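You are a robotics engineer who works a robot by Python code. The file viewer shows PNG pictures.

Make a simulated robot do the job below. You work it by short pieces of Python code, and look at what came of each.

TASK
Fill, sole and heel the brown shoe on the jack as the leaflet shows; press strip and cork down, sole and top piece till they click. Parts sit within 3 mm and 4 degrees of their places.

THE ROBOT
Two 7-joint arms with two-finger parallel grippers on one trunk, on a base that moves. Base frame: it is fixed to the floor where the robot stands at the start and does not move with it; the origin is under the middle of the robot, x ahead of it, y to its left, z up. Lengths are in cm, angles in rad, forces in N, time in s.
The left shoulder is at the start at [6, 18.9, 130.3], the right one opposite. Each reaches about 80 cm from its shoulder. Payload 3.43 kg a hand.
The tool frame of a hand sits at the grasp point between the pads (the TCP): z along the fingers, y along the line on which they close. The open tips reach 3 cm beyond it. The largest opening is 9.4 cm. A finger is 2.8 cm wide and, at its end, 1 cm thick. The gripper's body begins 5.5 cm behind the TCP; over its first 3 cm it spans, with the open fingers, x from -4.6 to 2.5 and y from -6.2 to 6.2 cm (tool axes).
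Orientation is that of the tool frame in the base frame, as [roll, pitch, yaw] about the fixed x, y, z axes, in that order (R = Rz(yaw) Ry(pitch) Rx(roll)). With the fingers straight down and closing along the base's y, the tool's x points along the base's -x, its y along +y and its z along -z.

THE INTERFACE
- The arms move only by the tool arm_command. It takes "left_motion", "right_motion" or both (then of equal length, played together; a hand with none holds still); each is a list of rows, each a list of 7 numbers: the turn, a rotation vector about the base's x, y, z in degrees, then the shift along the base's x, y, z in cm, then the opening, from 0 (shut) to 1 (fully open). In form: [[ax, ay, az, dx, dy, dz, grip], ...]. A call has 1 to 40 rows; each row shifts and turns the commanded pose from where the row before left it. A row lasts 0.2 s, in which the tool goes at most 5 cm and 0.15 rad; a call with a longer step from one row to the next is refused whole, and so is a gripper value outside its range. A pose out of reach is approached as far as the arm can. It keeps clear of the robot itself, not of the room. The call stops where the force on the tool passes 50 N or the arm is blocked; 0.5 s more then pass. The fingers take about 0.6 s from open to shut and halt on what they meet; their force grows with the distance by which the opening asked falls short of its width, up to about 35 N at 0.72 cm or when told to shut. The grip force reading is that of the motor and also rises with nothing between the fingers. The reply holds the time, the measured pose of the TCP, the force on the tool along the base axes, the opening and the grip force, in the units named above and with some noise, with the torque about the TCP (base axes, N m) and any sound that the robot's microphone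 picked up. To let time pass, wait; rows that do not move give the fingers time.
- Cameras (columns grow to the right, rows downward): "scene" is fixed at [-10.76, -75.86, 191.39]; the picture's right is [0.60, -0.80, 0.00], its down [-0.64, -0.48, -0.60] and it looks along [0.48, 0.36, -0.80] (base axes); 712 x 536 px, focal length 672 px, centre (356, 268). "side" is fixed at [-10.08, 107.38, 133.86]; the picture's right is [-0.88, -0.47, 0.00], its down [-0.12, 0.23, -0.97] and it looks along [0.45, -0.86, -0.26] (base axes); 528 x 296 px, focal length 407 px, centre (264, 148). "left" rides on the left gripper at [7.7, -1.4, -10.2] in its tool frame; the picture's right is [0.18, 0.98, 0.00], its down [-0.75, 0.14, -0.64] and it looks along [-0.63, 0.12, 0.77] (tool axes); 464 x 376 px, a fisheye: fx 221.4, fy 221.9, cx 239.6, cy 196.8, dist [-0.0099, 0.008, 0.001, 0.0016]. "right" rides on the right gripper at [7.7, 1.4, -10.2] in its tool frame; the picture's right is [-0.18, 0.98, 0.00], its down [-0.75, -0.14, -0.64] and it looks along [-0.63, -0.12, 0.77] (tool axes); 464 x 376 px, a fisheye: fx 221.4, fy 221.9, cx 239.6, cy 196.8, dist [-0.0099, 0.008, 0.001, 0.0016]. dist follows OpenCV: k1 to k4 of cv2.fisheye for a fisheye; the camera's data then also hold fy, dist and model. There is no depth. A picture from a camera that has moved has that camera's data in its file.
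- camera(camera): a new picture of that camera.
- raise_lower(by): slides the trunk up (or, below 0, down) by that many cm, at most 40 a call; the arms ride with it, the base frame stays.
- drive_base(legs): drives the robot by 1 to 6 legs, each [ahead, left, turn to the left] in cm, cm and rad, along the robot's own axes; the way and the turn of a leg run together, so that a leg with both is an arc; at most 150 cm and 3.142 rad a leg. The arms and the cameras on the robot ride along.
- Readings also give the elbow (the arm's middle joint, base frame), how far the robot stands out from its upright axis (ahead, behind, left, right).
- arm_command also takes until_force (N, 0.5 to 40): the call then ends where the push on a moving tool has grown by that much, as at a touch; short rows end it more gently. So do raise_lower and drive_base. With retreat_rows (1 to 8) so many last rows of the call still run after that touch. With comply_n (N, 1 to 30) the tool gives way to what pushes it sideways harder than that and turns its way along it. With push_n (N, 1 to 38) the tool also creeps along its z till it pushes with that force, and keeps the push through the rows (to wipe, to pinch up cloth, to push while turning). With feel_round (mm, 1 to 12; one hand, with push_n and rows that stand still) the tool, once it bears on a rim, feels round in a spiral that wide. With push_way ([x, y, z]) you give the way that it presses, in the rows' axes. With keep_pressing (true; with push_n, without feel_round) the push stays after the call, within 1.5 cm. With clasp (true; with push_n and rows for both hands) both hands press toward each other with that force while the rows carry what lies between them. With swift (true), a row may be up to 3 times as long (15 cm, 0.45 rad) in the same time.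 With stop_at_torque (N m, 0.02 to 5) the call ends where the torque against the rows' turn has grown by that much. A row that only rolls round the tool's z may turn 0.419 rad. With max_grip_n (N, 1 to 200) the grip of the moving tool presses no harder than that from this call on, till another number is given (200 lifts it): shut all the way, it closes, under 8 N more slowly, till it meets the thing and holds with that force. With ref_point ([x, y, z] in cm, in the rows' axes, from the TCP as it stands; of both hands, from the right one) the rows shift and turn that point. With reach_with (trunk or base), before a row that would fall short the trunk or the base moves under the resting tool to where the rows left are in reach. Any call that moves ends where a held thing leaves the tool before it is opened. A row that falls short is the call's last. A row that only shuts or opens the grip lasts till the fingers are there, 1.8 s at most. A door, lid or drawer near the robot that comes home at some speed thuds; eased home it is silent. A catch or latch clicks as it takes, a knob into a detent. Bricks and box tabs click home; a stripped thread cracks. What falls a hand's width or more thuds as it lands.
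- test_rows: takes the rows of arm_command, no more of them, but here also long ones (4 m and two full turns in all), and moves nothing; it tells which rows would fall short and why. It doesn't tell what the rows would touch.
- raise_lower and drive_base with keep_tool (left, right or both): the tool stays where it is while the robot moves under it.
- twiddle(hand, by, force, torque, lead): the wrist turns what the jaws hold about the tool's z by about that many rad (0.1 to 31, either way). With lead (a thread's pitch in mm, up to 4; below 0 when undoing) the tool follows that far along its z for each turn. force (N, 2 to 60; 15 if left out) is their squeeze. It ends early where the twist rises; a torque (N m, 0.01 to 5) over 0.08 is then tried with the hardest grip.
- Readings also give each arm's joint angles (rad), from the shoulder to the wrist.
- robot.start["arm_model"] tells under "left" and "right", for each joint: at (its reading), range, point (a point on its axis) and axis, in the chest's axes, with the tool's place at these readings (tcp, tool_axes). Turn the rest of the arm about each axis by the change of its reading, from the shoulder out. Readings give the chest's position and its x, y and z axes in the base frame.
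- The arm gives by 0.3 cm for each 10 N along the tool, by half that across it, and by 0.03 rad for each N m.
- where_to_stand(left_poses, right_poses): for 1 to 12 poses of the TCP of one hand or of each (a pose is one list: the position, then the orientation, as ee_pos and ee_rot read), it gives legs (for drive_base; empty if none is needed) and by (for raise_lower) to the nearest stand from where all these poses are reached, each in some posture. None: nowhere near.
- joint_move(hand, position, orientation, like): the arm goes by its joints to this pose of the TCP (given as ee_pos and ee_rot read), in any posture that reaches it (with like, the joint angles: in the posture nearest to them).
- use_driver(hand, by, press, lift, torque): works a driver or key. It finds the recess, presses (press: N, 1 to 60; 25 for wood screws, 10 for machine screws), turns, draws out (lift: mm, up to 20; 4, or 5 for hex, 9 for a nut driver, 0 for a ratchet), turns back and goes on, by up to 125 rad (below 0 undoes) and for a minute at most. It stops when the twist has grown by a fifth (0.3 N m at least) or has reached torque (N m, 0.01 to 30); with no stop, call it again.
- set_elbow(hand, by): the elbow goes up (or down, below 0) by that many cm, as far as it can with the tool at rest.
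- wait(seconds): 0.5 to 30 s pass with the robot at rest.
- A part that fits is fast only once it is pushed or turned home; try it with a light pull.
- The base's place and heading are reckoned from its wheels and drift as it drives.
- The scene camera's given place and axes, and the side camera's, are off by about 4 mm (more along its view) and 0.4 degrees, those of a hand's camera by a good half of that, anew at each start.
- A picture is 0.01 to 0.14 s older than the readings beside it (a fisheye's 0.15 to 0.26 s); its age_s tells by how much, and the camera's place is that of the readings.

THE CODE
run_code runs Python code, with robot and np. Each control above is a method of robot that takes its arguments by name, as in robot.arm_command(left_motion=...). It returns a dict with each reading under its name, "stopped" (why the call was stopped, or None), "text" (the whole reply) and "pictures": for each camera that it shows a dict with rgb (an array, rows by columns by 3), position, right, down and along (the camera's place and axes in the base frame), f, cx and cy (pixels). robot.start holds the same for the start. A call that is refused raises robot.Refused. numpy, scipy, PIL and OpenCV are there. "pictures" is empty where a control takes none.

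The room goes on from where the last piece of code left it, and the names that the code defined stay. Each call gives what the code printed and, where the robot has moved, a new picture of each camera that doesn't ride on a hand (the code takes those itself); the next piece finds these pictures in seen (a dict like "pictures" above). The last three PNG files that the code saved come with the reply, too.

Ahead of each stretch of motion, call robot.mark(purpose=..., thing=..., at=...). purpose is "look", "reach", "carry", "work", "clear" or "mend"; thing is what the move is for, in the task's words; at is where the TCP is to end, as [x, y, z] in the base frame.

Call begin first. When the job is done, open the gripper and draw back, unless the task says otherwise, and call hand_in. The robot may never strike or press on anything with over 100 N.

Request:
begin()

```text
The code runs in /workdir/runs/start0.
time_s: 0.0
left_ee_pos: [26.59, 35.26, 123.86]
left_ee_rot: [-3.141, -0.002, 3.141]
left_force: [-0.6, 0.4, 0.3]
left_ft_torque: [0.02, 0.01, -0.01]
left_grip_width: 9.38
left_grasp_force: 0.0
left_joint angles: [0.672, 0.03, 0.042, 2.311, 0.0, 0.759, -0.672]
left_elbow: [9.85, 21.94, 161.87]
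right_ee_pos: [31.56, -15.3, 124.44]
right_ee_rot: [3.141, 0.001, 3.14]
right_force: [-0.6, 0.3, -0.1]
right_ft_torque: [-0.02, -0.02, -0.01]
right_grip_width: 9.41
right_grasp_force: 0.0
right_joint angles: [-0.141, -0.047, 0.138, 2.271, 0.0, 0.78, 0.14]
right_elbow: [10.07, -18.13, 161.75]
trunk travel left (down, up): [-87.5, 11.5]
robot x, y, heading: [0.15, 0.1, 0.001]
stands out: [36.1, 23.0, 41.4, 26.2]
chest position: [0.05, 0.17, 130.28]
chest axes: [[1.0, 0.0, -0.0005], [0.0, 1.0, -0.0004], [0.0005, 0.0004, 1.0]]
at 0 s; pictures: scene, side
```

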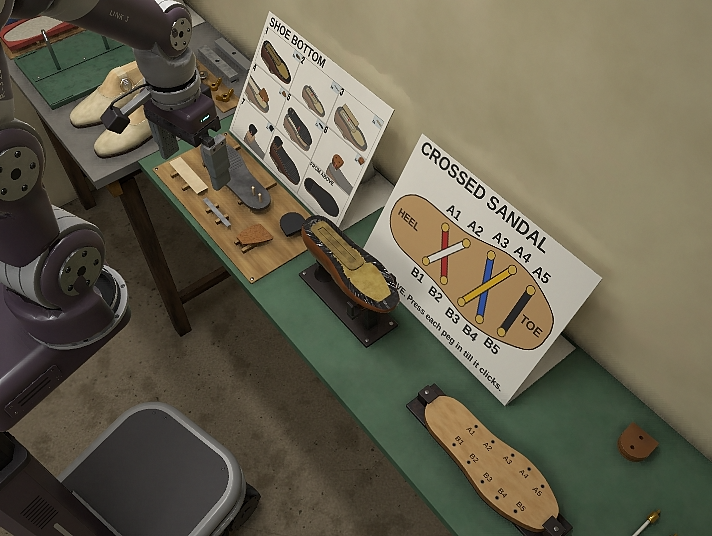

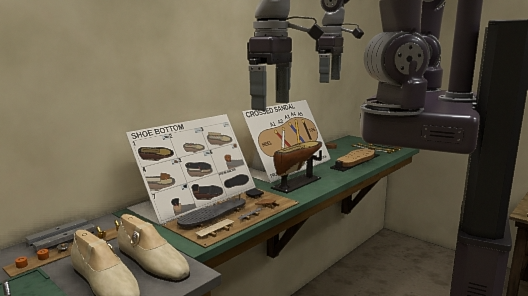

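```python
from PIL import Image
import cv2, json
print(robot.start.keys())
P={}
for c in ['scene','side','left','right']:
    r=robot.camera(camera=c)
    p=r['pictures'][c]; P[c]=p
    print(c,{k:v for k,v in p.items() if k!='rgb'})
def up(a,s,name,box=None):
    im=Image.fromarray(a)
    if box: im=im.crop(box)
    im=im.resize((int(im.width*s),int(im.height*s)),Image.LANCZOS); im.save(name)
up(P['scene']['rgb'],4,'a.png',(130,0,420,350))
up(P['left']['rgb'],2.5,'b.png')
up(P['right']['rgb'],2.5,'c.png')
print(robot.start['arm_model'])
```

```text
dict_keys(['stopped', 'text', 'time_s', 'left_ee_pos', 'left_ee_rot', 'left_force', 'left_ft_torque', 'left_grip_width', 'left_grasp_force', 'left_joint angles', 'left_elbow', 'right_ee_pos', 'right_ee_rot', 'right_force', 'right_ft_torque', 'right_grip_width', 'right_grasp_force', 'right_joint angles', 'right_elbow', 'trunk travel left (down, up)', 'robot x, y, heading', 'stands out', 'chest position', 'chest axes', 'pictures', 'arm_model'])
scene {'position': array([-10.76, -75.86, 191.39]), 'right': array([ 0.6006, -0.7995,  0.    ]), 'down': array([-0.6408, -0.4814, -0.598 ]), 'along': array([ 0.4781,  0.3592, -0.8015]), 'f': 671.5, 'cx': 356.0, 'cy': 268.0, 'age_s': 0.099}
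side {'position': array([-10.08, 107.38, 133.86]), 'right': array([-0.8847, -0.4661,  0.    ]), 'down': array([-0.119 ,  0.2259, -0.9669]), 'along': array([ 0.4507, -0.8554, -0.2553]), 'f': 406.6, 'cx': 264.0, 'cy': 148.0, 'age_s': 0.106}
left {'position': array([ 18.85,  33.85, 134.2 ]), 'right': array([-1.836e-01,  9.830e-01, -6.000e-04]), 'down': array([0.7543, 0.1412, 0.6413]), 'along': array([ 0.6304,  0.1174, -0.7674]), 'f': 221.4, 'cx': 239.6, 'cy': 196.8, 'fy': 221.9, 'dist': array([-0.0099,  0.008 ,  0.001 ,  0.0016]), 'model': 'fisheye', 'age_s': 0.217}
right {'position': array([ 23.84, -13.83, 134.52]), 'right': array([ 1.842e-01,  9.829e-01, -6.000e-04]), 'down': array([ 0.7537, -0.1409,  0.6419]), 'along': array([ 0.6309, -0.1186, -0.7667]), 'f': 221.4, 'cx': 239.6, 'cy': 196.8, 'fy': 221.9, 'dist': array([-0.0099,  0.008 ,  0.001 ,  0.0016]), 'model': 'fisheye', 'age_s': 0.242}
{'left': {'at': [0.67108, 0.02967, 0.04119, 2.31082, 0.0, 0.75957, -0.67125], 'range': [[-2.25147, 2.25147], [-0.31416, 2.70526], [-0.45379, 1.65806], [0.03491, 2.56563], [-2.86234, 2.86234], [-2.00713, 0.95993], [-3.00197, 3.00197]], 'point': [[5.94, 18.83, -9.95], [5.93, 18.83, 0.05], [6.3, 19.11, 15.92], [9.88, 21.96, 31.51], [16.52, 27.23, 27.63], [26.44, 35.11, 14.31], [26.45, 35.12, 7.31]], 'axis': [[-0.0005, -0.0004, 1.0], [-0.6219, 0.7831, 0.0], [-0.6219, 0.7831, 0.0], [-0.6219, 0.7831, 0.0], [-0.5397, -0.4287, 0.7245], [-0.6219, 0.7831, 0.0], [-0.0006, -0.0005, 1.0]], 'slides': [False, False, False, False, False, False, False], 'tcp': [26.46, 35.12, -6.19], 'tool_axes': [[-1.0, 0.0001, -0.0006], [0.0001, 1.0, 0.0005], [0.0006, 0.0005, -1.0]]}, 'right': {'at': [-0.1405, -0.04712, 0.13788, 2.2705, 0.0, 0.78016, 0.14032], 'range': [[-2.25147, 2.25147], [-0.31416, 2.70526], [-0.45379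, 1.65806], [0.03491, 2.56563], [-2.86234, 2.86234], [-2.00713, 0.95993], [-3.00197, 3.00197]], 'point': [[5.94, -18.94, -9.97], [5.93, -18.94, 0.03], [5.19, -19.05, 15.89], [10.02, -18.37, 31.39], [18.49, -17.17, 27.69], [31.31, -15.36, 14.62], [31.32, -15.35, 7.62]], 'axis': [[0.0005, 0.0004, -1.0], [-0.14, 0.9901, 0.0004], [-0.14, 0.9901, 0.0004], [-0.14, 0.9901, 0.0004], [0.6969, 0.0988, -0.7103], [-0.1401, 0.9901, 0.0003], [0.0007, 0.0004, -1.0]], 'slides': [False, False, False, False, False, False, False], 'tcp': [31.33, -15.35, -5.88], 'tool_axes': [[-1.0, -0.0001, -0.0007], [-0.0001, 1.0, 0.0004], [0.0007, 0.0004, -1.0]]}}
at 0 s; pictures: a.png, b.png, c.png
```

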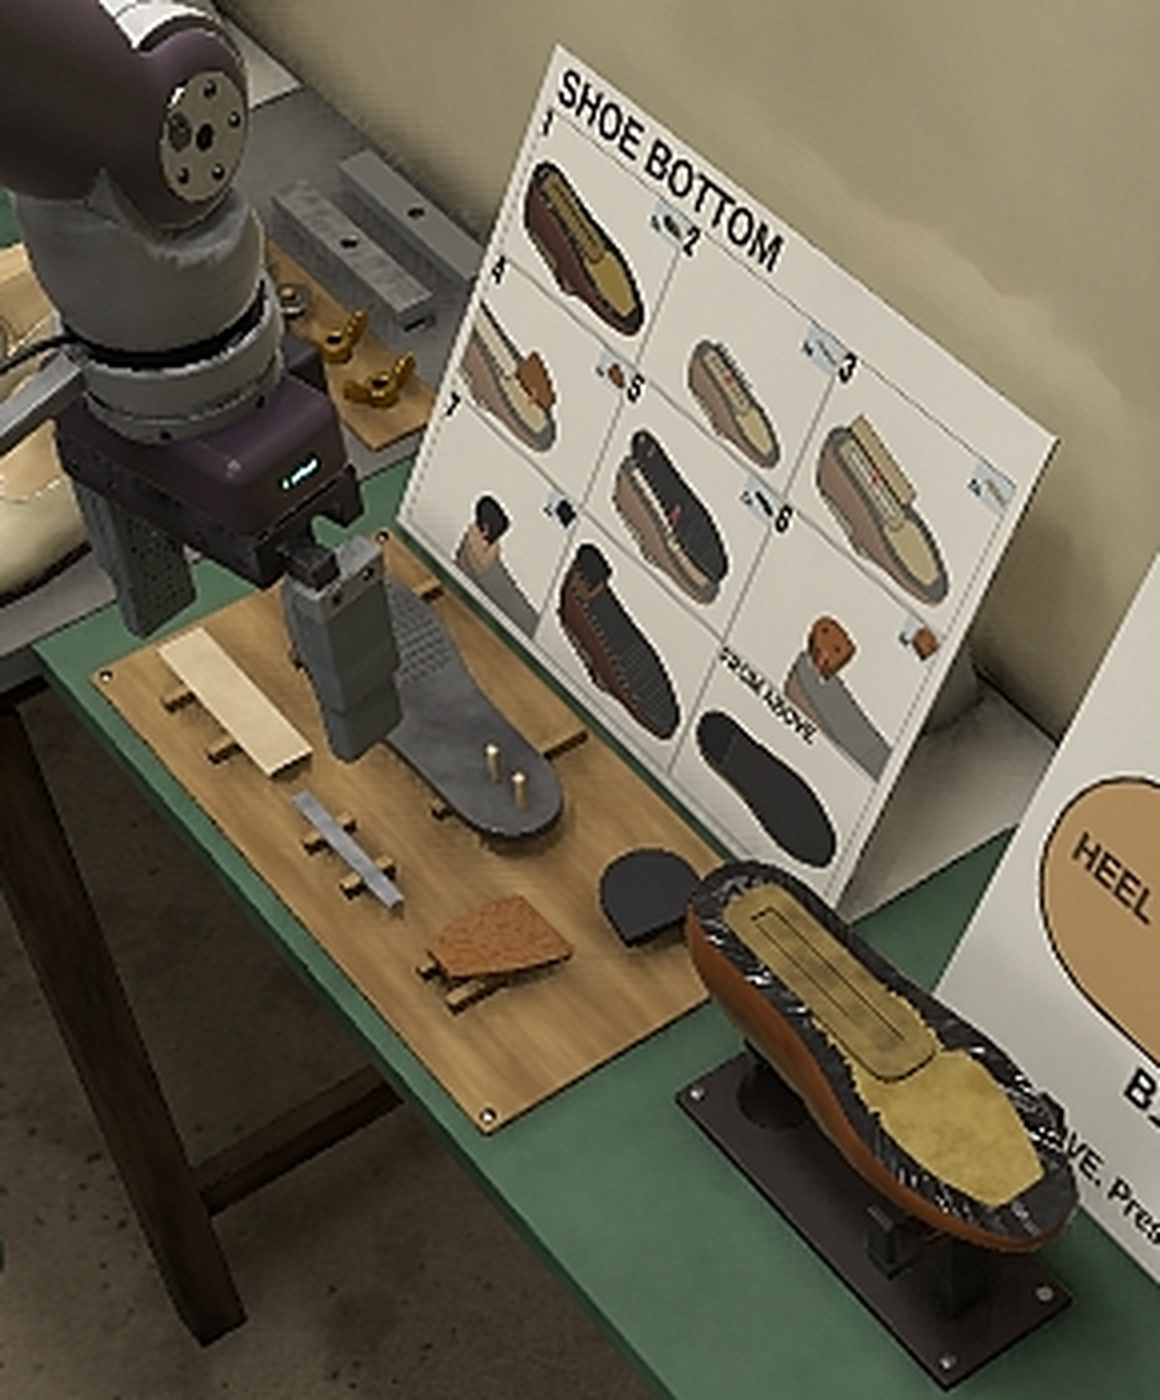

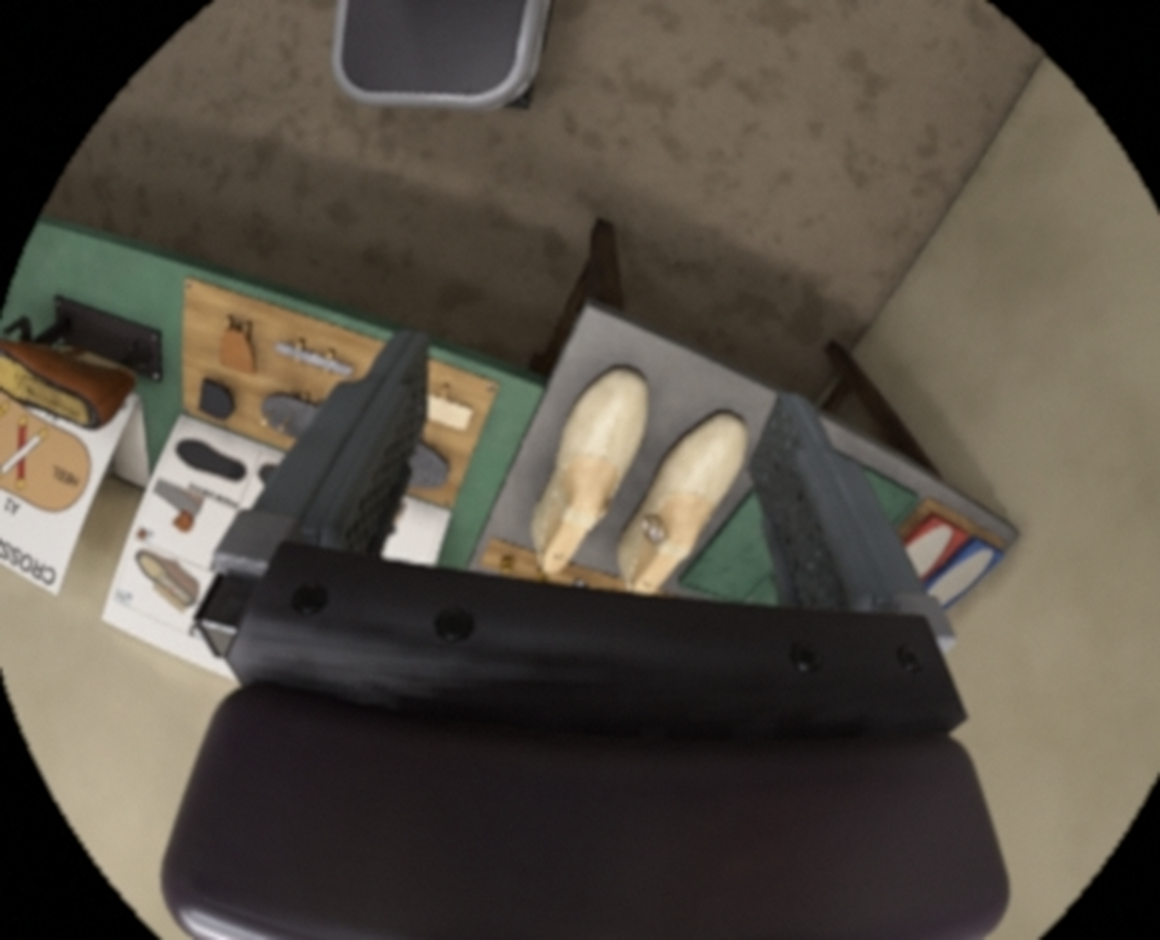

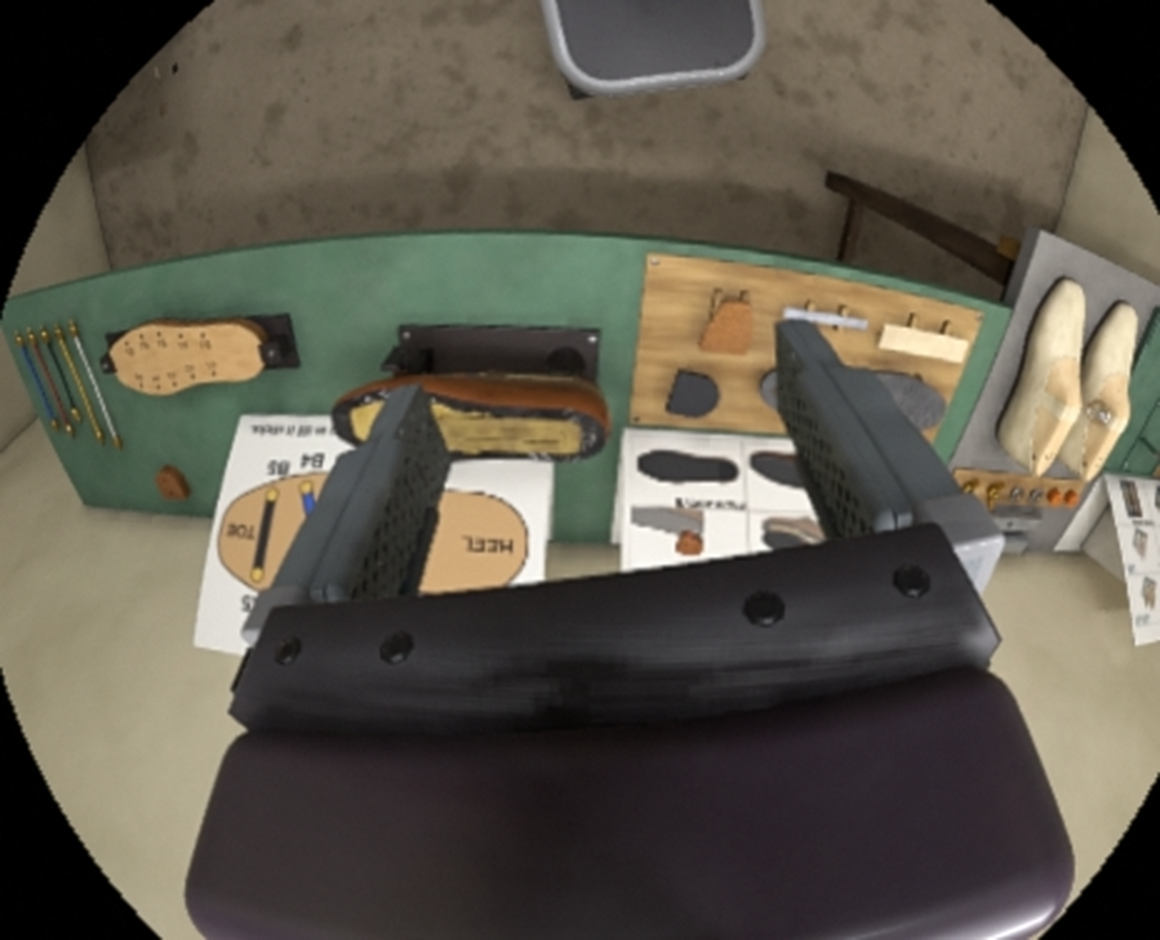

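```python
from scipy.spatial.transform import Rotation as Rot
def grab(c,n=6):
    ps=[robot.camera(camera=c)['pictures'][c] for i in range(n)]
    p=dict(ps[-1]); p['rgb']=np.clip(np.mean([q['rgb'].astype(float) for q in ps],0)+.5,0,255).astype(np.uint8)
    for k in ['position','right','down','along']:
        p[k]=np.mean([q[k] for q in ps],0)
    return p
def Rc(p): return np.array([p['right'],p['down'],p['along']])
def proj(p,X):
    X=np.asarray(X,float); Y=(X-p['position'])@Rc(p).T
    if p.get('model')=='fisheye':
        r=np.hypot(Y[...,0],Y[...,1]); th=np.arctan2(r,Y[...,2]); k=p['dist']
        td=th*(1+k[0]*th**2+k[1]*th**4+k[2]*th**6+k[3]*th**8); s=td/np.maximum(r,1e-9)
        return np.stack([p['f']*Y[...,0]*s+p['cx'],p['fy']*Y[...,1]*s+p['cy']],-1)
    return np.stack([p['f']*Y[...,0]/Y[...,2]+p['cx'],p['f']*Y[...,1]/Y[...,2]+p['cy']],-1)
def ray(p,uv):
    u,v=uv
    if p.get('model')=='fisheye':
        x=(u-p['cx'])/p['f']; y=(v-p['cy'])/p['fy']; td=np.hypot(x,y); th=td; k=p['dist']
        for i in range(20): th=td/(1+k[0]*th**2+k[1]*th**4+k[2]*th**6+k[3]*th**8)
        d=np.array([x/td*np.sin(th),y/td*np.sin(th),np.cos(th)])
    else: d=np.array([(u-p['cx'])/p['f'],(v-p['cy'])/p['f'],1])
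    d=Rc(p).T@d; return d/np.linalg.norm(d)
def onz(p,uv,z):
    d=ray(p,uv); return p['position']+d*(z-p['position'][2])/d[2]
def tri(obs):
    A=np.zeros((3,3)); b=np.zeros(3)
    for p,uv in obs:
        d=ray(p,uv); M=np.eye(3)-np.outer(d,d); A+=M; b+=M@p['position']
    X=np.linalg.solve(A,b)
    return X.round(2),[(proj(p,X)-uv).round(1) for p,uv in obs]
S0={c:grab(c,10) for c in ['scene','side','left','right']}
# leaflet homography
src=np.float32([[130+558/4,45/4],[130+1056/4,440/4],[130+835/4,915/4],[130+398/4,520/4]])-0.5
W,H=1400,1100
Hm=cv2.getPerspectiveTransform(src,np.float32([[0,0],[W,0],[W,H],[0,H]]))
Image.fromarray(cv2.warpPerspective(S0['scene']['rgb'],Hm,(W,H),flags=cv2.INTER_CUBIC)).save('a.png')
up(S0['side']['rgb'],6,'b.png',(115,100,345,260))
up(S0['scene']['rgb'],4,'c.png',(390,360,712,536))
```

```text
at 0 s; pictures: a.png, b.png, c.png
```

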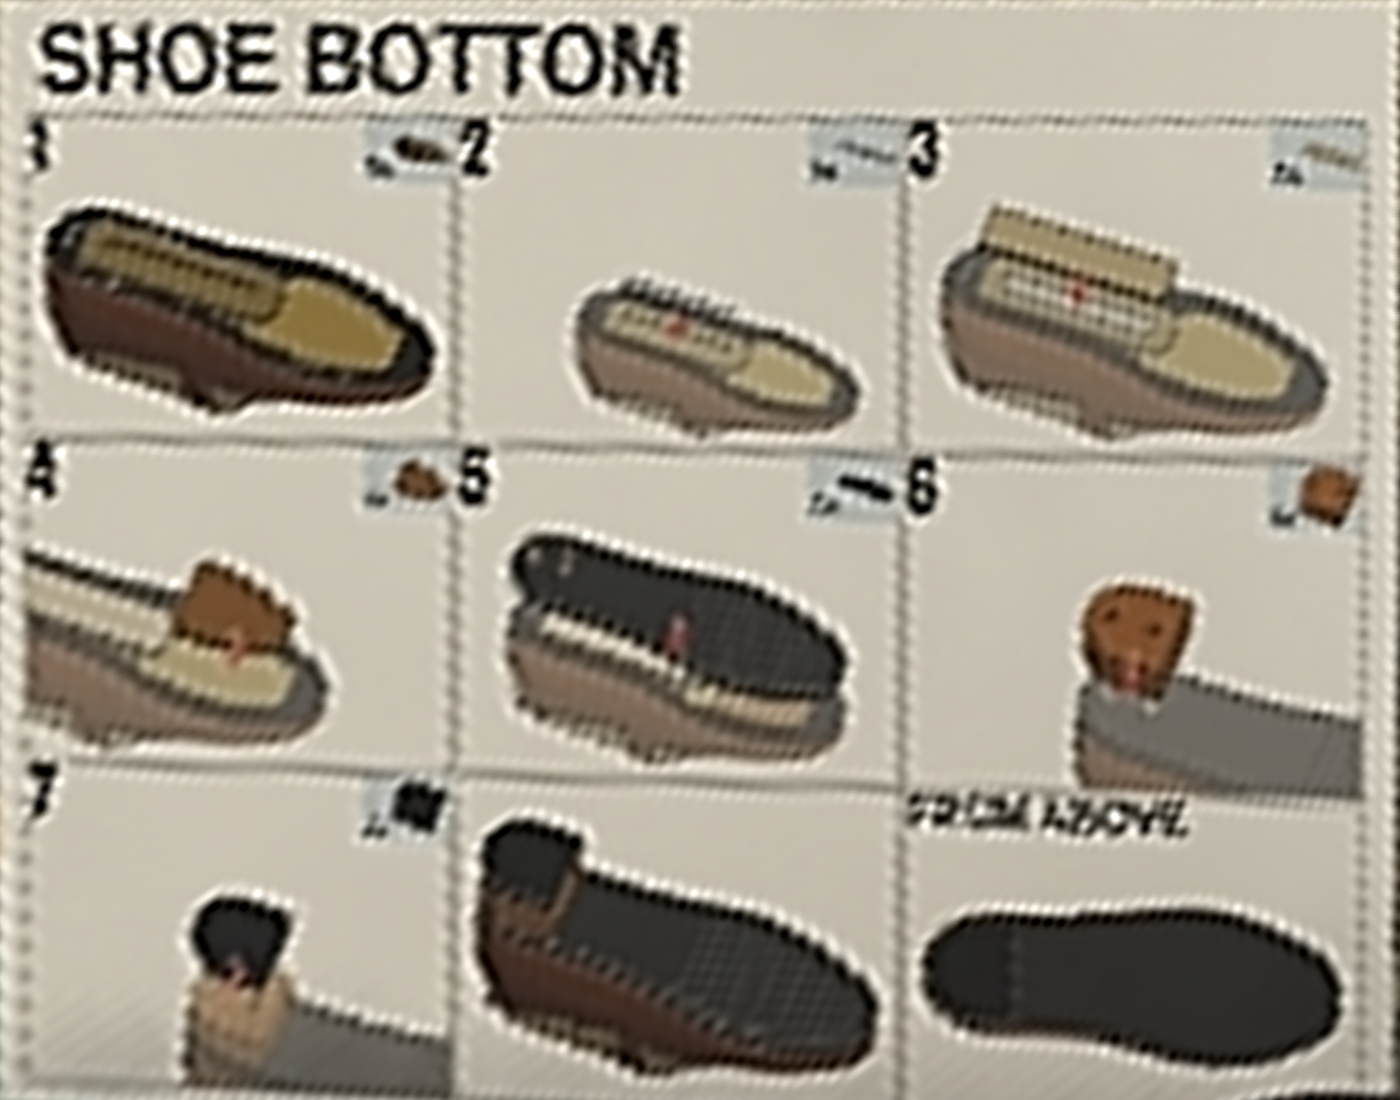

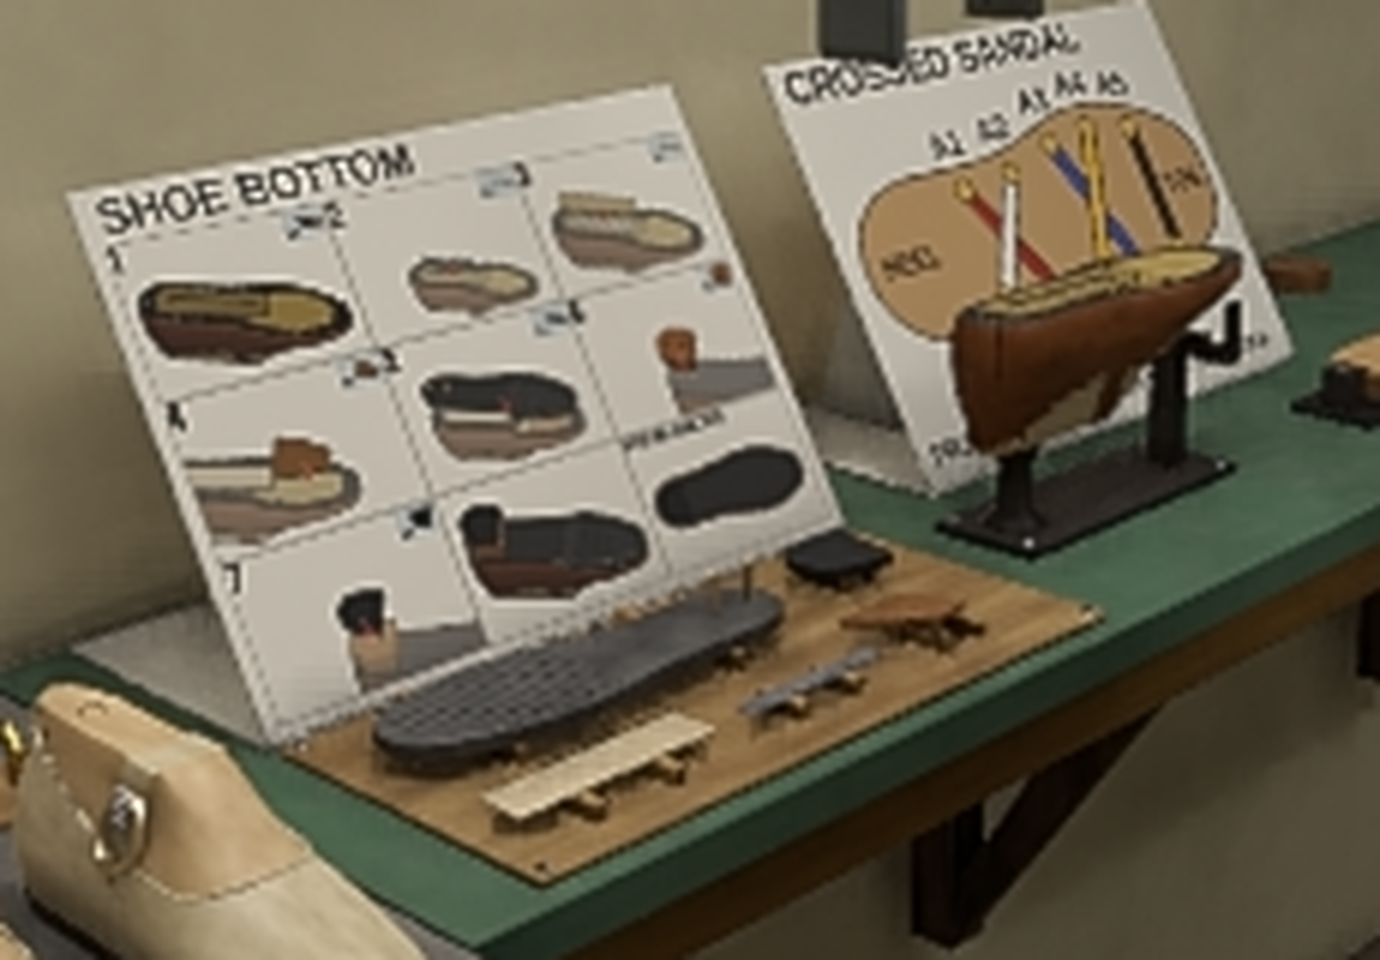

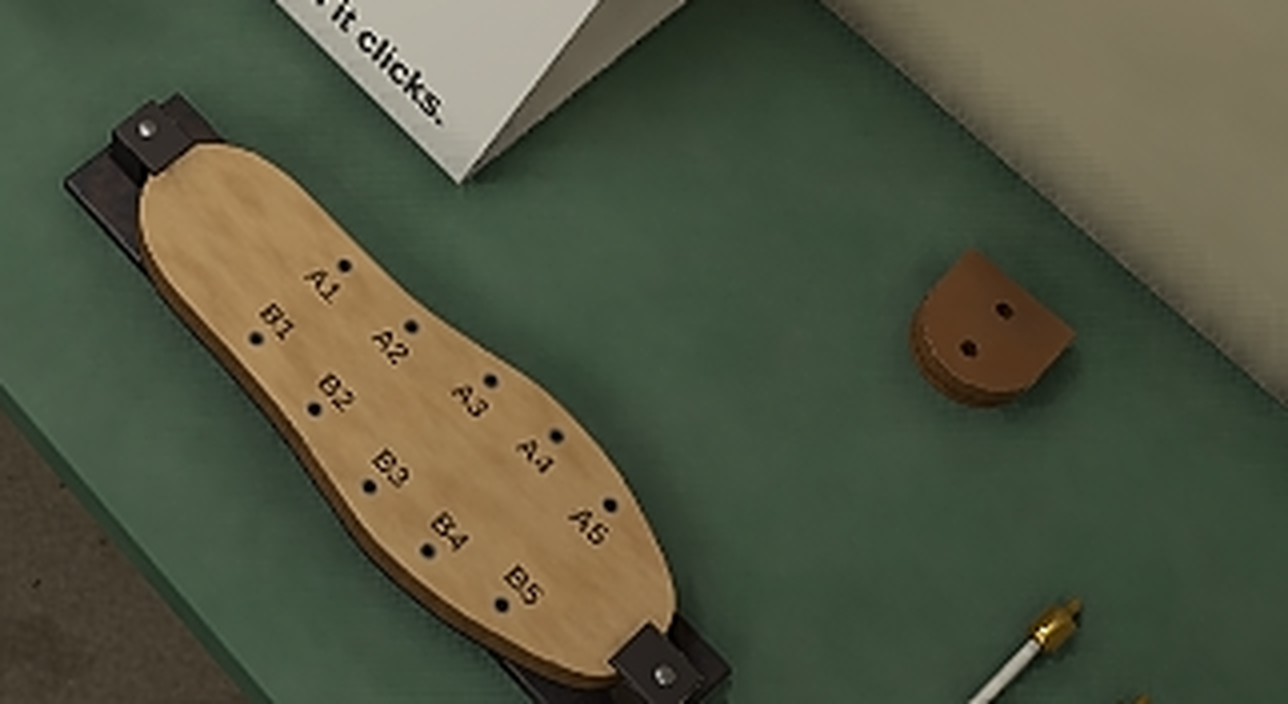

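```python
sc,sd,L0,R0=S0['scene'],S0['side'],S0['left'],S0['right']
def S(x,y): return np.array([130+x/4-.5,y/4-.5])
def D(x,y): return np.array([115+x/6-.5,100+y/6-.5])
def Hh(x,y): return np.array([x/2.5-.5,y/2.5-.5])
print('board near right screw',tri([(sc,S(488,1116)),(sd,D(1087,609)),(R0,Hh(655,262)),(L0,Hh(189,285))]))
print('board near left screw',tri([(sc,S(105,678)),(sd,D(541,867)),(L0,Hh(489,385))]))
print('jack near left',tri([(sc,S(697,1093)),(sd,D(1028,542)),(R0,Hh(592,339))]))
print('jack near right',tri([(sc,S(947,1362)),(sd,D(1222,465)),(R0,Hh(407,335))]))
print('leaflet TL',tri([(sc,S(558,45)),(sd,D(66,192))]))
print('leaflet TR',tri([(sc,S(1056,440)),(sd,D(670,85))]))
print('leaflet BL',tri([(sc,S(398,520)),(sd,D(270,745))]))
print('peg tops',tri([(sc,S(493,750)),(sd,D(713,578))]),tri([(sc,S(519,778)),(sd,D(748,568))]))
print('strip corner',tri([(sc,S(157,649)),(sd,D(513,815))]),tri([(sc,S(272,769)),(sd,D(715,731))]),tri([(sc,S(200,628)),(sd,D(481,793))]))
print('heel',tri([(sc,np.array([390+988/4,360+330/4])),(R0,Hh(174,486))]))
print('shoe heel groove',tri([(sc,S(760,912)),(R0,Hh(570,432))]))
print('sandal TL',tri([(sc,np.array([422,134])),(sd,D(762,68))]))
print('sandal TR',tri([(sc,np.array([601,278])),(sd,D(1143,0))]))
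def ortho(p,z,x0,x1,y0,y1,s=20,name=None,grid=5):
    # image: up=+x, left=+y
    xs=x1-(np.arange(int((x1-x0)*s))+.5)/s; ys=y1-(np.arange(int((y1-y0)*s))+.5)/s
    Y,X=np.meshgrid(ys,xs); Z=z(X,Y) if callable(z) else np.full_like(X,z)
    uv=proj(p,np.stack([X,Y,Z],-1)).astype(np.float32)
    im=cv2.remap(p['rgb'],uv[...,0],uv[...,1],cv2.INTER_CUBIC)
    im=np.ascontiguousarray(im)
    if grid:
        ov=im.copy()
        for x in np.arange(np.ceil(x0/grid)*grid,x1,grid):
            r=int((x1-x)*s); cv2.line(ov,(0,r),(im.shape[1],r),(0,255,255),1)
        for y in np.arange(np.ceil(y0/grid)*grid,y1,grid):
            c=int((y1-y)*s); cv2.line(ov,(c,0),(c,im.shape[0]),(0,255,255),1)
        im=cv2.addWeighted(im,.75,ov,.25,0)
        for x in np.arange(np.ceil(x0/grid)*grid,x1,grid):
            cv2.putText(im,'%g'%x,(2,int((x1-x)*s)-2),0,.45,(255,255,0),1)
        for y in np.arange(np.ceil(y0/grid)*grid,y1,grid):
            cv2.putText(im,'%g'%y,(int((y1-y)*s)+2,12),0,.45,(255,255,0),1)
    if name: Image.fromarray(im).save(name)
    return im
```

```text
board near right screw (array([ 40.09, -11.23,  81.26]), [array([0. , 0.2]), array([0.6, 0.5]), array([0.9, 1.1]), array([-0.5, -0.1])])
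board near left screw (array([49.85, 27.27, 81.15]), [array([-0.1,  0.8]), array([0.8, 0. ]), array([0.5, 1.3])])
jack near left (array([ 47.27, -18.94,  81.55]), [array([-0.3,  0.7]), array([0.7, 0.2]), array([0.7, 1.4])])
jack near right (array([ 42.27, -38.34,  81.44]), [array([-0.5,  0.5]), array([0.2, 0. ]), array([0.2, 0.7])])
leaflet TL (array([ 84.3 ,  19.43, 107.01]), [array([-0. ,  0.5]), array([-0.2, -0.3])])
leaflet TR (array([ 73.92, -21.16, 107.01]), [array([-0. ,  0.1]), array([-0., -0.])])
leaflet BL (array([69.78, 23.13, 81.1 ]), [array([-0.2,  0.8]), array([-0.5, -0.5])])
peg tops (array([56.47,  2.66, 85.24]), [array([-0.2,  0.6]), array([-0.3, -0.3])]) (array([55.79,  0.21, 85.13]), [array([-0.3,  0.8]), array([-0.4, -0.4])])
strip corner (array([52.79, 25.7 , 82.32]), [array([-0. ,  0.1]), array([-0.1, -0.1])]) (array([49.76, 13.56, 82.3 ]), [array([-0.4,  1.2]), array([-0.8, -0.6])]) (array([55.33, 24.79, 82.47]), [array([-0.1,  0.3]), array([-0.2, -0.2])])
heel (array([ 53.96, -87.42,  81.3 ]), [array([-0.1,  0.2]), array([0. , 0.1])])
shoe heel groove (array([ 49.99, -21.36,  94.52]), [array([-1.2,  2. ]), array([0.4, 2. ])])
sandal TL (array([ 71.77, -29.13, 106.95]), [array([ 0.2, -0.8]), array([0.3, 0.3])])
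sandal TR (array([ 61.19, -69.51, 107.04]), [array([ 0.5, -1.8]), array([0.4, 0.4])])
at 0 s; pictures: none, as the robot has not moved
```

```python
_=ortho(sc,82.3,32,75,-20,32,25,'a.png')
_=ortho(sc,95,32,62,-55,-12,30,'b.png')
_=ortho(sc,82,10,75,-110,-50,20,'c.png')
```

```text
at 0 s; pictures: a.png, b.png, c.png
```

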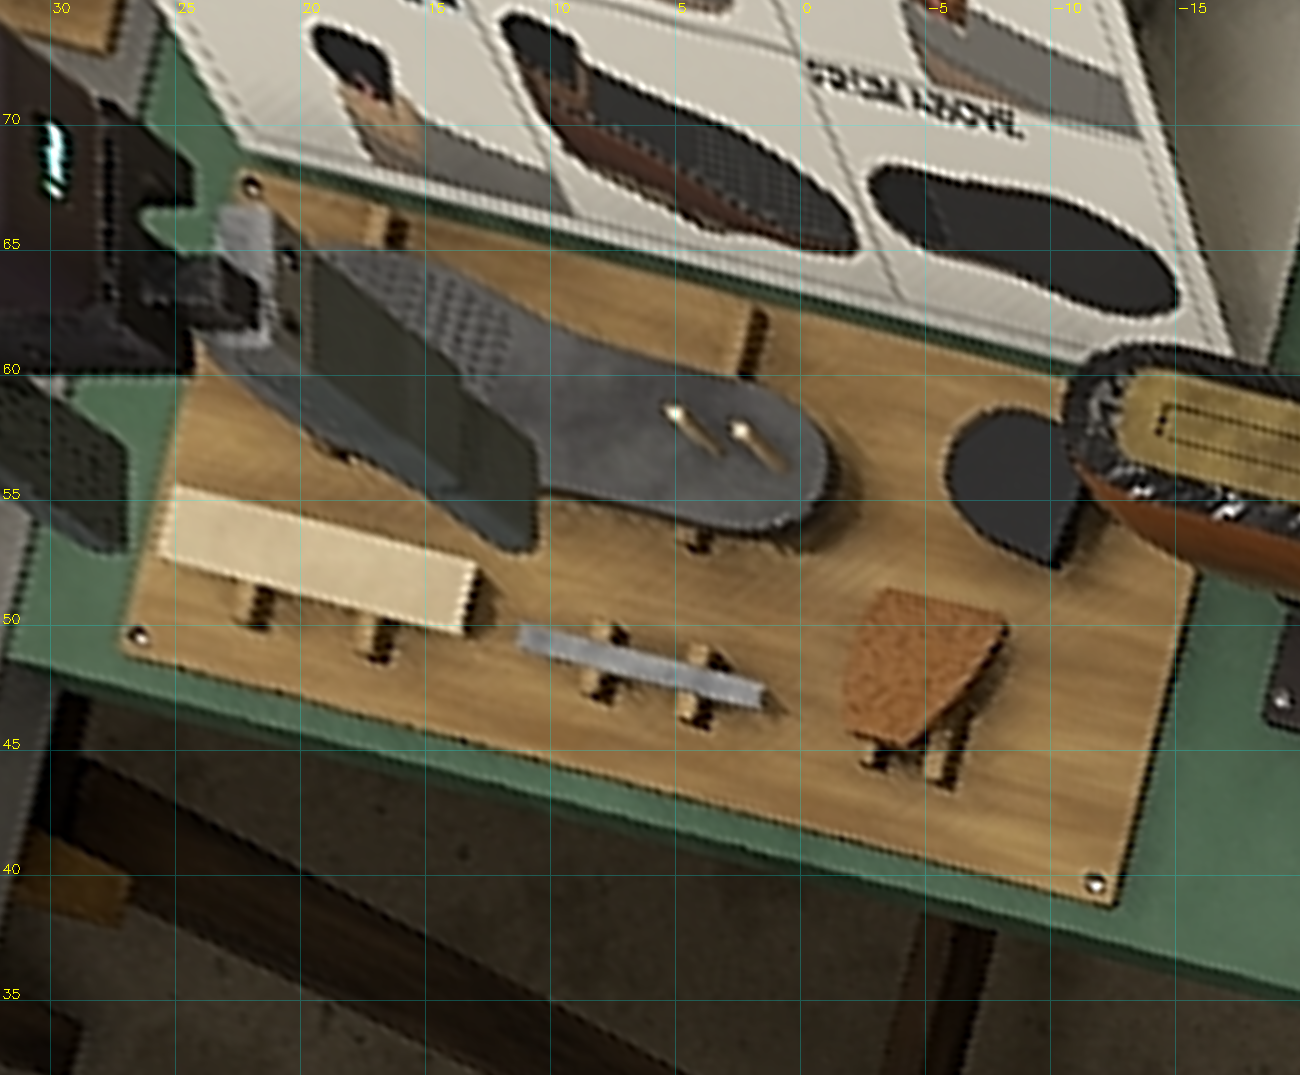

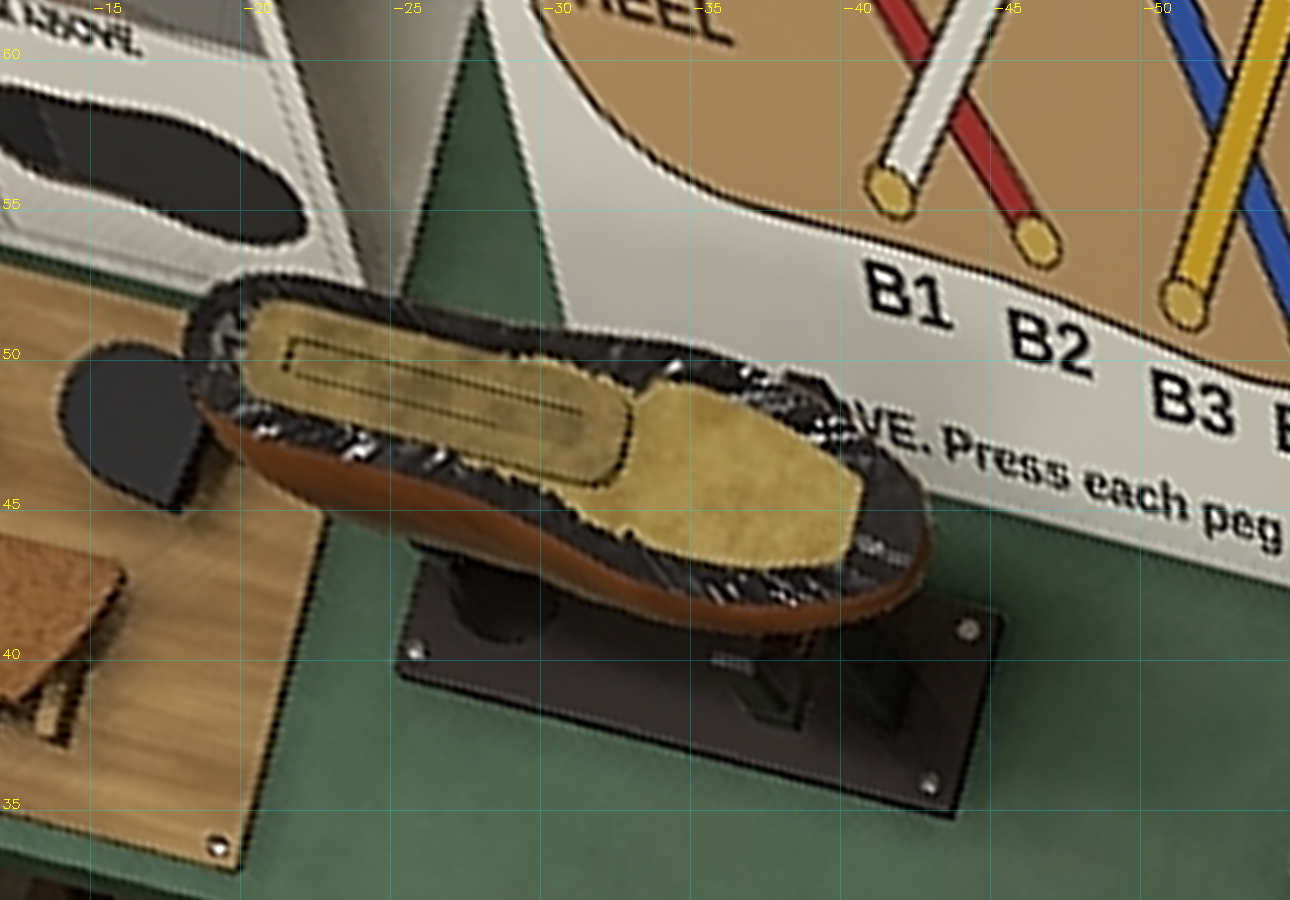

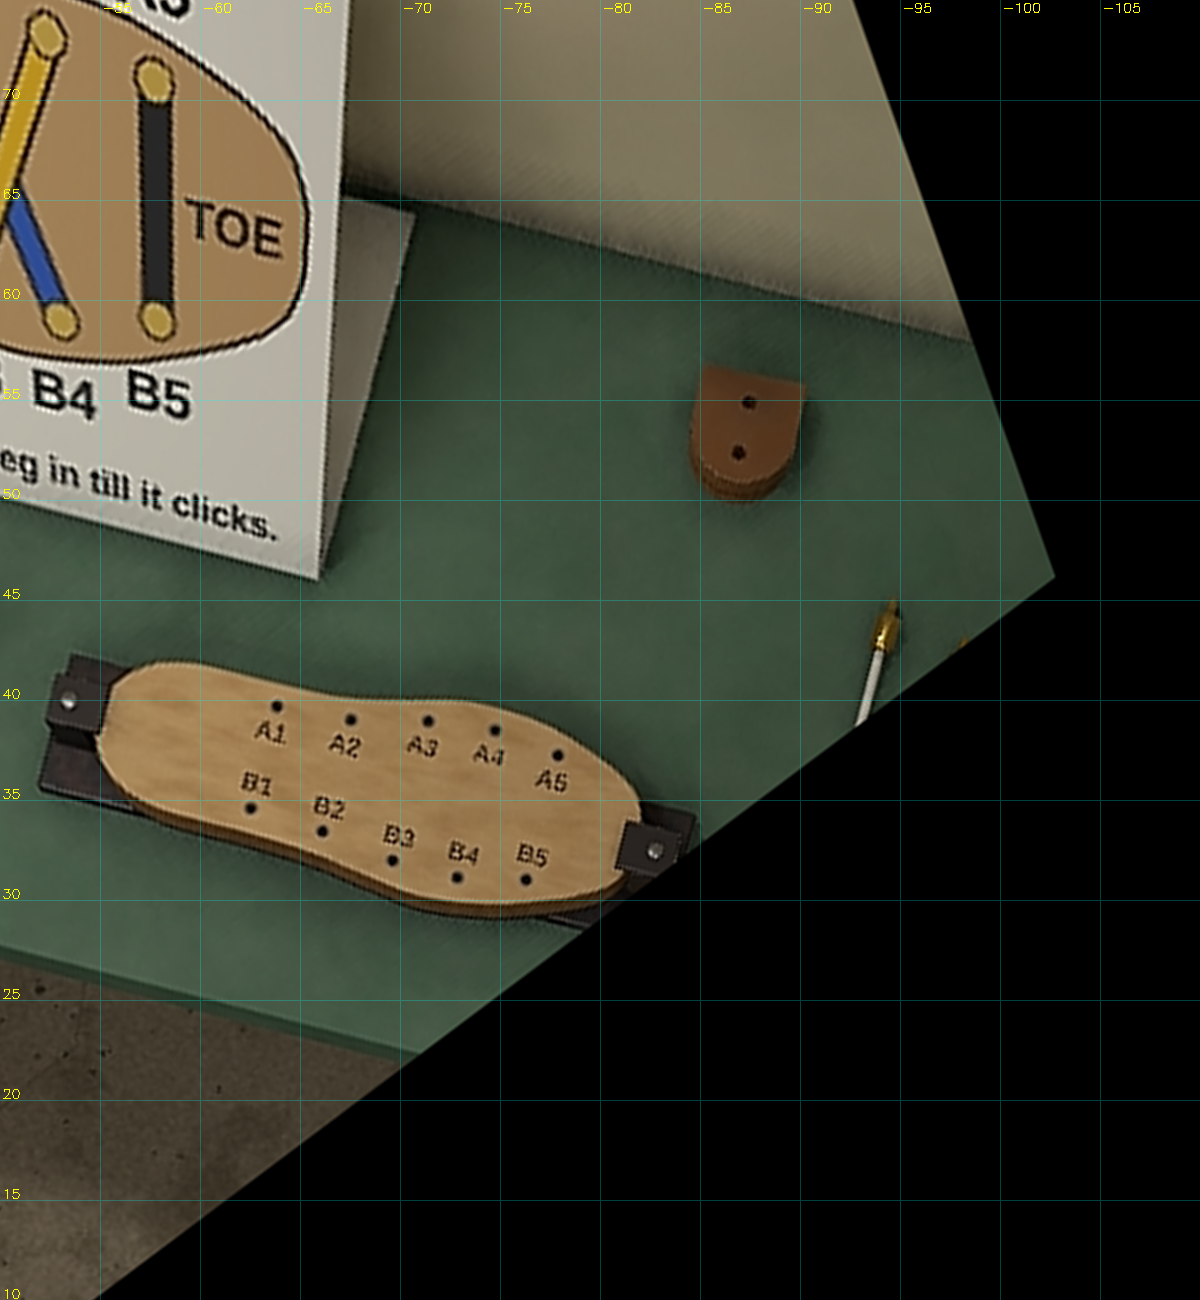

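```python
a=np.radians(14.3); U=np.array([-np.sin(a),-np.cos(a),0]); V=np.array([np.cos(a),-np.sin(a),0]); Z=np.array([0,0,1.])
def pose(x,y,z,yawdeg): return [x,y,z,np.pi,0,np.radians((yawdeg+180)%360-180)]
Lp=[pose(48.3,6.4,85,255.7),pose(52.6,19.3,85,255.7),pose(52.6,19.3,100,255.7),pose(48.5,-4.7,85,165.7),pose(59,10,85,255.7),pose(59,10,102,255.7),pose(55.6,-8.5,85,75.7),pose(49,-26,98,255.7),pose(46,-37,98,255.7),pose(48,-30,100,75.7),pose(50,-21,104,75.7)]
Rp=[pose(53.6,-87.2,84,169),pose(53.6,-87.2,100,169),pose(50,-21,99,75.7),pose(50,-21,106,75.7)]
r=robot.where_to_stand(left_poses=Lp,right_poses=Rp); print(r)
# base front
print(tri([(sc,np.array([243,490])),(R0,Hh(572,78))]), tri([(sc,np.array([165,405])),(R0,Hh(755,62))]))
print(onz(sc,(160,405),30),onz(sc,(245,485),30),onz(sc,(258,495),3))
```

```text
{'stopped': None, 'text': 'legs: [[22.5, -30.0, 0.0]]\nby: -20.0', 'legs': [[22.5, -30.0, 0.0]], 'by': -20.0, 'pictures': {}}
(array([ 17.16, -18.24,  20.06]), [array([-1.8,  0.7]), array([-0.3,  0.9])]) (array([19.77, 14.69, 23.61]), [array([-8.9,  0.5]), array([-3. ,  3.4])])
[19.30855117 10.53094045 30.        ] [ 17.10358928 -21.38059972  30.        ] [ 21.86776352 -17.08159714   3.        ]
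at 0 s; pictures: scene, side
```

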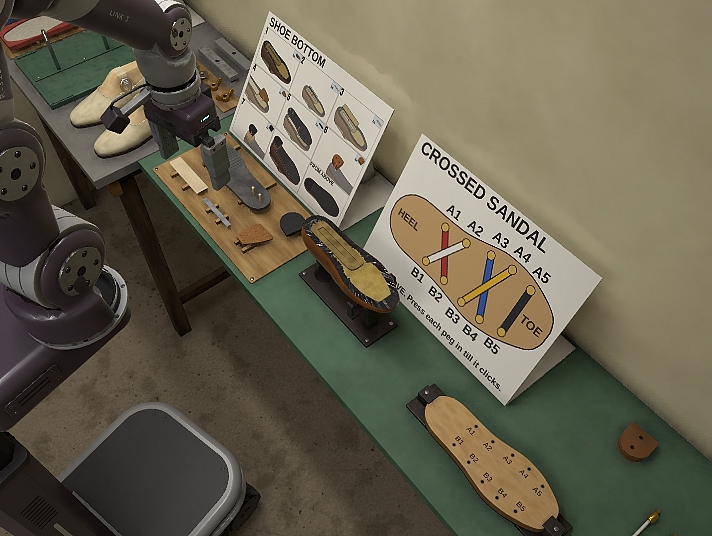

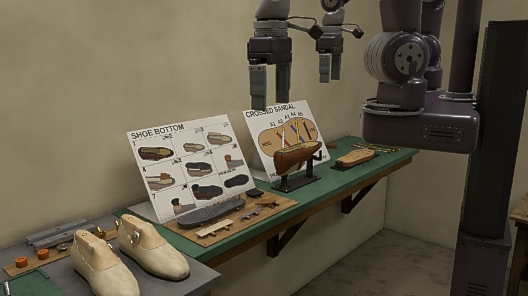

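```python
from scipy.optimize import least_squares
AM=robot.start['arm_model']
def fk(h,q):
    m=AM[h]; R=np.eye(3); t=np.zeros(3); pts=[]
    for i in range(7):
        p=np.array(m['point'][i]); ax=np.array(m['axis'][i]); pts.append(R@p+t)
        Ri=Rot.from_rotvec(ax/np.linalg.norm(ax)*(q[i]-m['at'][i])).as_matrix()
        t=R@(p-Ri@p)+t; R=R@Ri
    return R@np.array(m['tcp'])+t, R@np.array(m['tool_axes']).T, pts
def ik(h,ps,chest):
    m=AM[h]; rg=np.array(m['range']); Rt=Rot.from_euler('xyz',ps[3:]).as_matrix(); pt=np.array(ps[:3])-chest
    q0=np.array(m['at']); d=pt-np.array(m['point'][1]); s=1 if h=='left' else -1
    q0[0]=s*np.arctan2(d[1],d[0]); q0[6]=np.clip(s*((ps[5]-np.pi+np.pi)%(2*np.pi)-np.pi)-q0[0],-2.99,2.99)
    def f(q):
        p,R,_=fk(h,q); return np.r_[p-pt,30*Rot.from_matrix(R.T@Rt).as_rotvec(),0.01*(q-q0)]
    r=least_squares(f,q0,bounds=(rg[:,0]+.03,rg[:,1]-.03))
    return r.x, np.linalg.norm(r.fun[:6])
for ch in [(12,-33,124),(15,-33,124),(15,-33,130),(16,-32,120)]:
    print(ch)
    for h,PS in (('left',Lp),('right',Rp)):
        for ps in PS:
            q,e=ik(h,ps,np.array(ch)); print('  ',h,ps[:3],q.round(2),round(e,2))
```

```text
(12, -33, 124)
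   left [48.3, 6.4, 85] [0.6  1.07 0.27 1.69 0.   0.11 0.73] 0.0
   left [52.6, 19.3, 85] [ 0.77  1.35  0.03  1.25 -0.    0.52  0.55] 0.0
   left [52.6, 19.3, 100] [ 0.77  0.97  0.01  1.47 -0.    0.7   0.55] 0.0
   left [48.5, -4.7, 85] [ 0.3   0.99  0.38  1.81 -0.01 -0.04 -0.54] 0.0
   left [59, 10, 85] [0.53 1.33 0.04 1.27 0.   0.5  0.79] 0.0
   left [59, 10, 102] [0.53 0.91 0.01 1.51 0.   0.72 0.79] 0.0
   left [55.6, -8.5, 85] [ 0.15  1.1   0.24  1.65  0.    0.16 -1.97] 0.0
   left [49, -26, 98] [-0.36  0.62  0.28  2.02  0.    0.22  1.68] 0.0
   left [46, -37, 98] [-0.68  0.69  0.22  1.93  0.    0.3   2.  ] 0.0
   left [48, -30, 100] [-0.48  0.59  0.24  2.02  0.    0.29 -1.34] 0.0
   left [50, -21, 104] [-0.21  0.47  0.21  2.1   0.    0.37 -1.61] 0.0
   right [53.6, -87.2, 84] [ 0.78  1.42  0.04  1.07 -0.    0.61 -0.59] 0.0
   right [53.6, -87.2, 100] [ 0.78  1.    0.05  1.32 -0.    0.77 -0.59] 0.0
   right [50, -21, 99] [-0.77  0.84  0.16  1.57  0.    0.57  2.59] 0.0
   right [50, -21, 106] [-0.77  0.7   0.11  1.61  0.    0.72  2.59] 0.0
(15, -33, 124)
   left [48.3, 6.4, 85] [0.64 1.03 0.32 1.76 0.   0.03 0.68] 0.0
   left [52.6, 19.3, 85] [ 0.81  1.29  0.07  1.35 -0.    0.44  0.51] 0.0
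   left [52.6, 19.3, 100] [ 0.81  0.9   0.04  1.57 -0.    0.63  0.51] 0.0
   left [48.5, -4.7, 85] [ 0.33  0.94  0.45  1.87 -0.   -0.13 -0.58] 0.0
   left [59, 10, 85] [0.57 1.26 0.09 1.39 0.   0.4  0.76] 0.0
   left [59, 10, 102] [0.57 0.83 0.05 1.62 0.   0.64 0.76] 0.0
   left [55.6, -8.5, 85] [ 0.16  1.04  0.3   1.73  0.01  0.06 -1.99] 0.0
   left [49, -26, 98] [-0.4   0.56  0.33  2.1   0.    0.15  1.72] 0.0
   left [46, -37, 98] [-0.74  0.64  0.26  2.    0.    0.24  2.06] 0.0
   left [48, -30, 100] [-0.53  0.53  0.29  2.1   0.    0.22 -1.29] 0.0
   left [50, -21, 104] [-0.23  0.4   0.25  2.19  0.    0.3  -1.59] 0.0
   right [53.6, -87.2, 84] [ 0.82  1.34  0.09  1.19 -0.    0.52 -0.63] 0.0
   right [53.6, -87.2, 100] [ 0.82  0.93  0.09  1.43 -0.    0.7  -0.63] 0.0
   right [50, -21, 99] [-0.82  0.78  0.2   1.66  0.    0.51  2.64] 0.0
   right [50, -21, 106] [-0.82  0.63  0.15  1.7   0.    0.66  2.64] 0.0
(15, -33, 130)
   left [48.3, 6.4, 85] [ 0.64  1.23  0.3   1.62 -0.01 -0.01  0.68] 0.0
   left [52.6, 19.3, 85] [ 0.81  1.48  0.04  1.2  -0.    0.42  0.51] 0.0
   left [52.6, 19.3, 100] [ 0.81  1.04  0.07  1.51 -0.    0.53  0.51] 0.0
   left [48.5, -4.7, 85] [ 0.33  1.16  0.43  1.73 -0.   -0.17 -0.58] 0.0
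   left [59, 10, 85] [0.57 1.45 0.06 1.24 0.   0.38 0.76] 0.0
   left [59, 10, 102] [0.57 0.96 0.08 1.57 0.   0.53 0.76] 0.0
   left [55.6, -8.5, 85] [ 0.16  1.24  0.29  1.59  0.01  0.02 -2.  ] 0.0
   left [49, -26, 98] [-0.4   0.82  0.24  2.09 -0.08 -0.01  1.8 ] 0.0
   left [46, -37, 98] [-0.74  0.8   0.31  1.91  0.01  0.12  2.05] 0.0
   left [48, -30, 100] [-0.53  0.7   0.35  2.01  0.01  0.08 -1.3 ] 0.0
   left [50, -21, 104] [-0.23  0.55  0.34  2.12  0.    0.13 -1.59] 0.0
   right [53.6, -87.2, 84] [ 0.82  1.56  0.05  1.02 -0.    0.52 -0.63] 0.0
   right [53.6, -87.2, 100] [ 0.82  1.06  0.11  1.37 -0.    0.6  -0.63] 0.0
   right [50, -21, 99] [-0.82  0.92  0.23  1.58  0.    0.41  2.64] 0.0
   right [50, -21, 106] [-0.82  0.75  0.19  1.66  0.    0.53  2.64] 0.0
(16, -32, 120)
   left [48.3, 6.4, 85] [0.64 0.87 0.35 1.88 0.   0.04 0.68] 0.0
   left [52.6, 19.3, 85] [ 0.81  1.13  0.1   1.49 -0.    0.42  0.51] 0.0
   left [52.6, 19.3, 100] [ 0.81  0.78  0.04  1.65 -0.    0.67  0.51] 0.0
   left [48.5, -4.7, 85] [ 0.31  0.79  0.47  1.99 -0.   -0.11 -0.56] 0.0
   left [59, 10, 85] [0.56 1.11 0.12 1.53 0.   0.39 0.76] 0.0
   left [59, 10, 102] [0.56 0.72 0.04 1.7  0.   0.69 0.76] 0.0
   left [55.6, -8.5, 85] [ 0.14  0.9   0.32  1.85  0.    0.08 -1.96] 0.0
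   left [49, -26, 98] [-0.44  0.45  0.28  2.17  0.    0.24  1.76] 0.0
   left [46, -37, 98] [-0.78  0.54  0.22  2.04  0.    0.34  2.1 ] 0.0
   left [48, -30, 100] [-0.57  0.42  0.23  2.15  0.    0.33 -1.25] 0.0
   left [50, -21, 104] [-0.27  0.29  0.19  2.24  0.    0.42 -1.55] 0.0
   right [53.6, -87.2, 84] [ 0.85  1.22  0.11  1.27 -0.    0.54 -0.66] 0.0
   right [53.6, -87.2, 100] [ 0.85  0.85  0.07  1.44 -0.    0.78 -0.66] 0.0
   right [50, -21, 99] [-0.82  0.65  0.2   1.74  0.    0.56  2.64] 0.0
   right [50, -21, 106] [-0.82  0.53  0.13  1.76  0.    0.73  2.64] 0.0
at 0 s; pictures: none, as the robot has not moved
```

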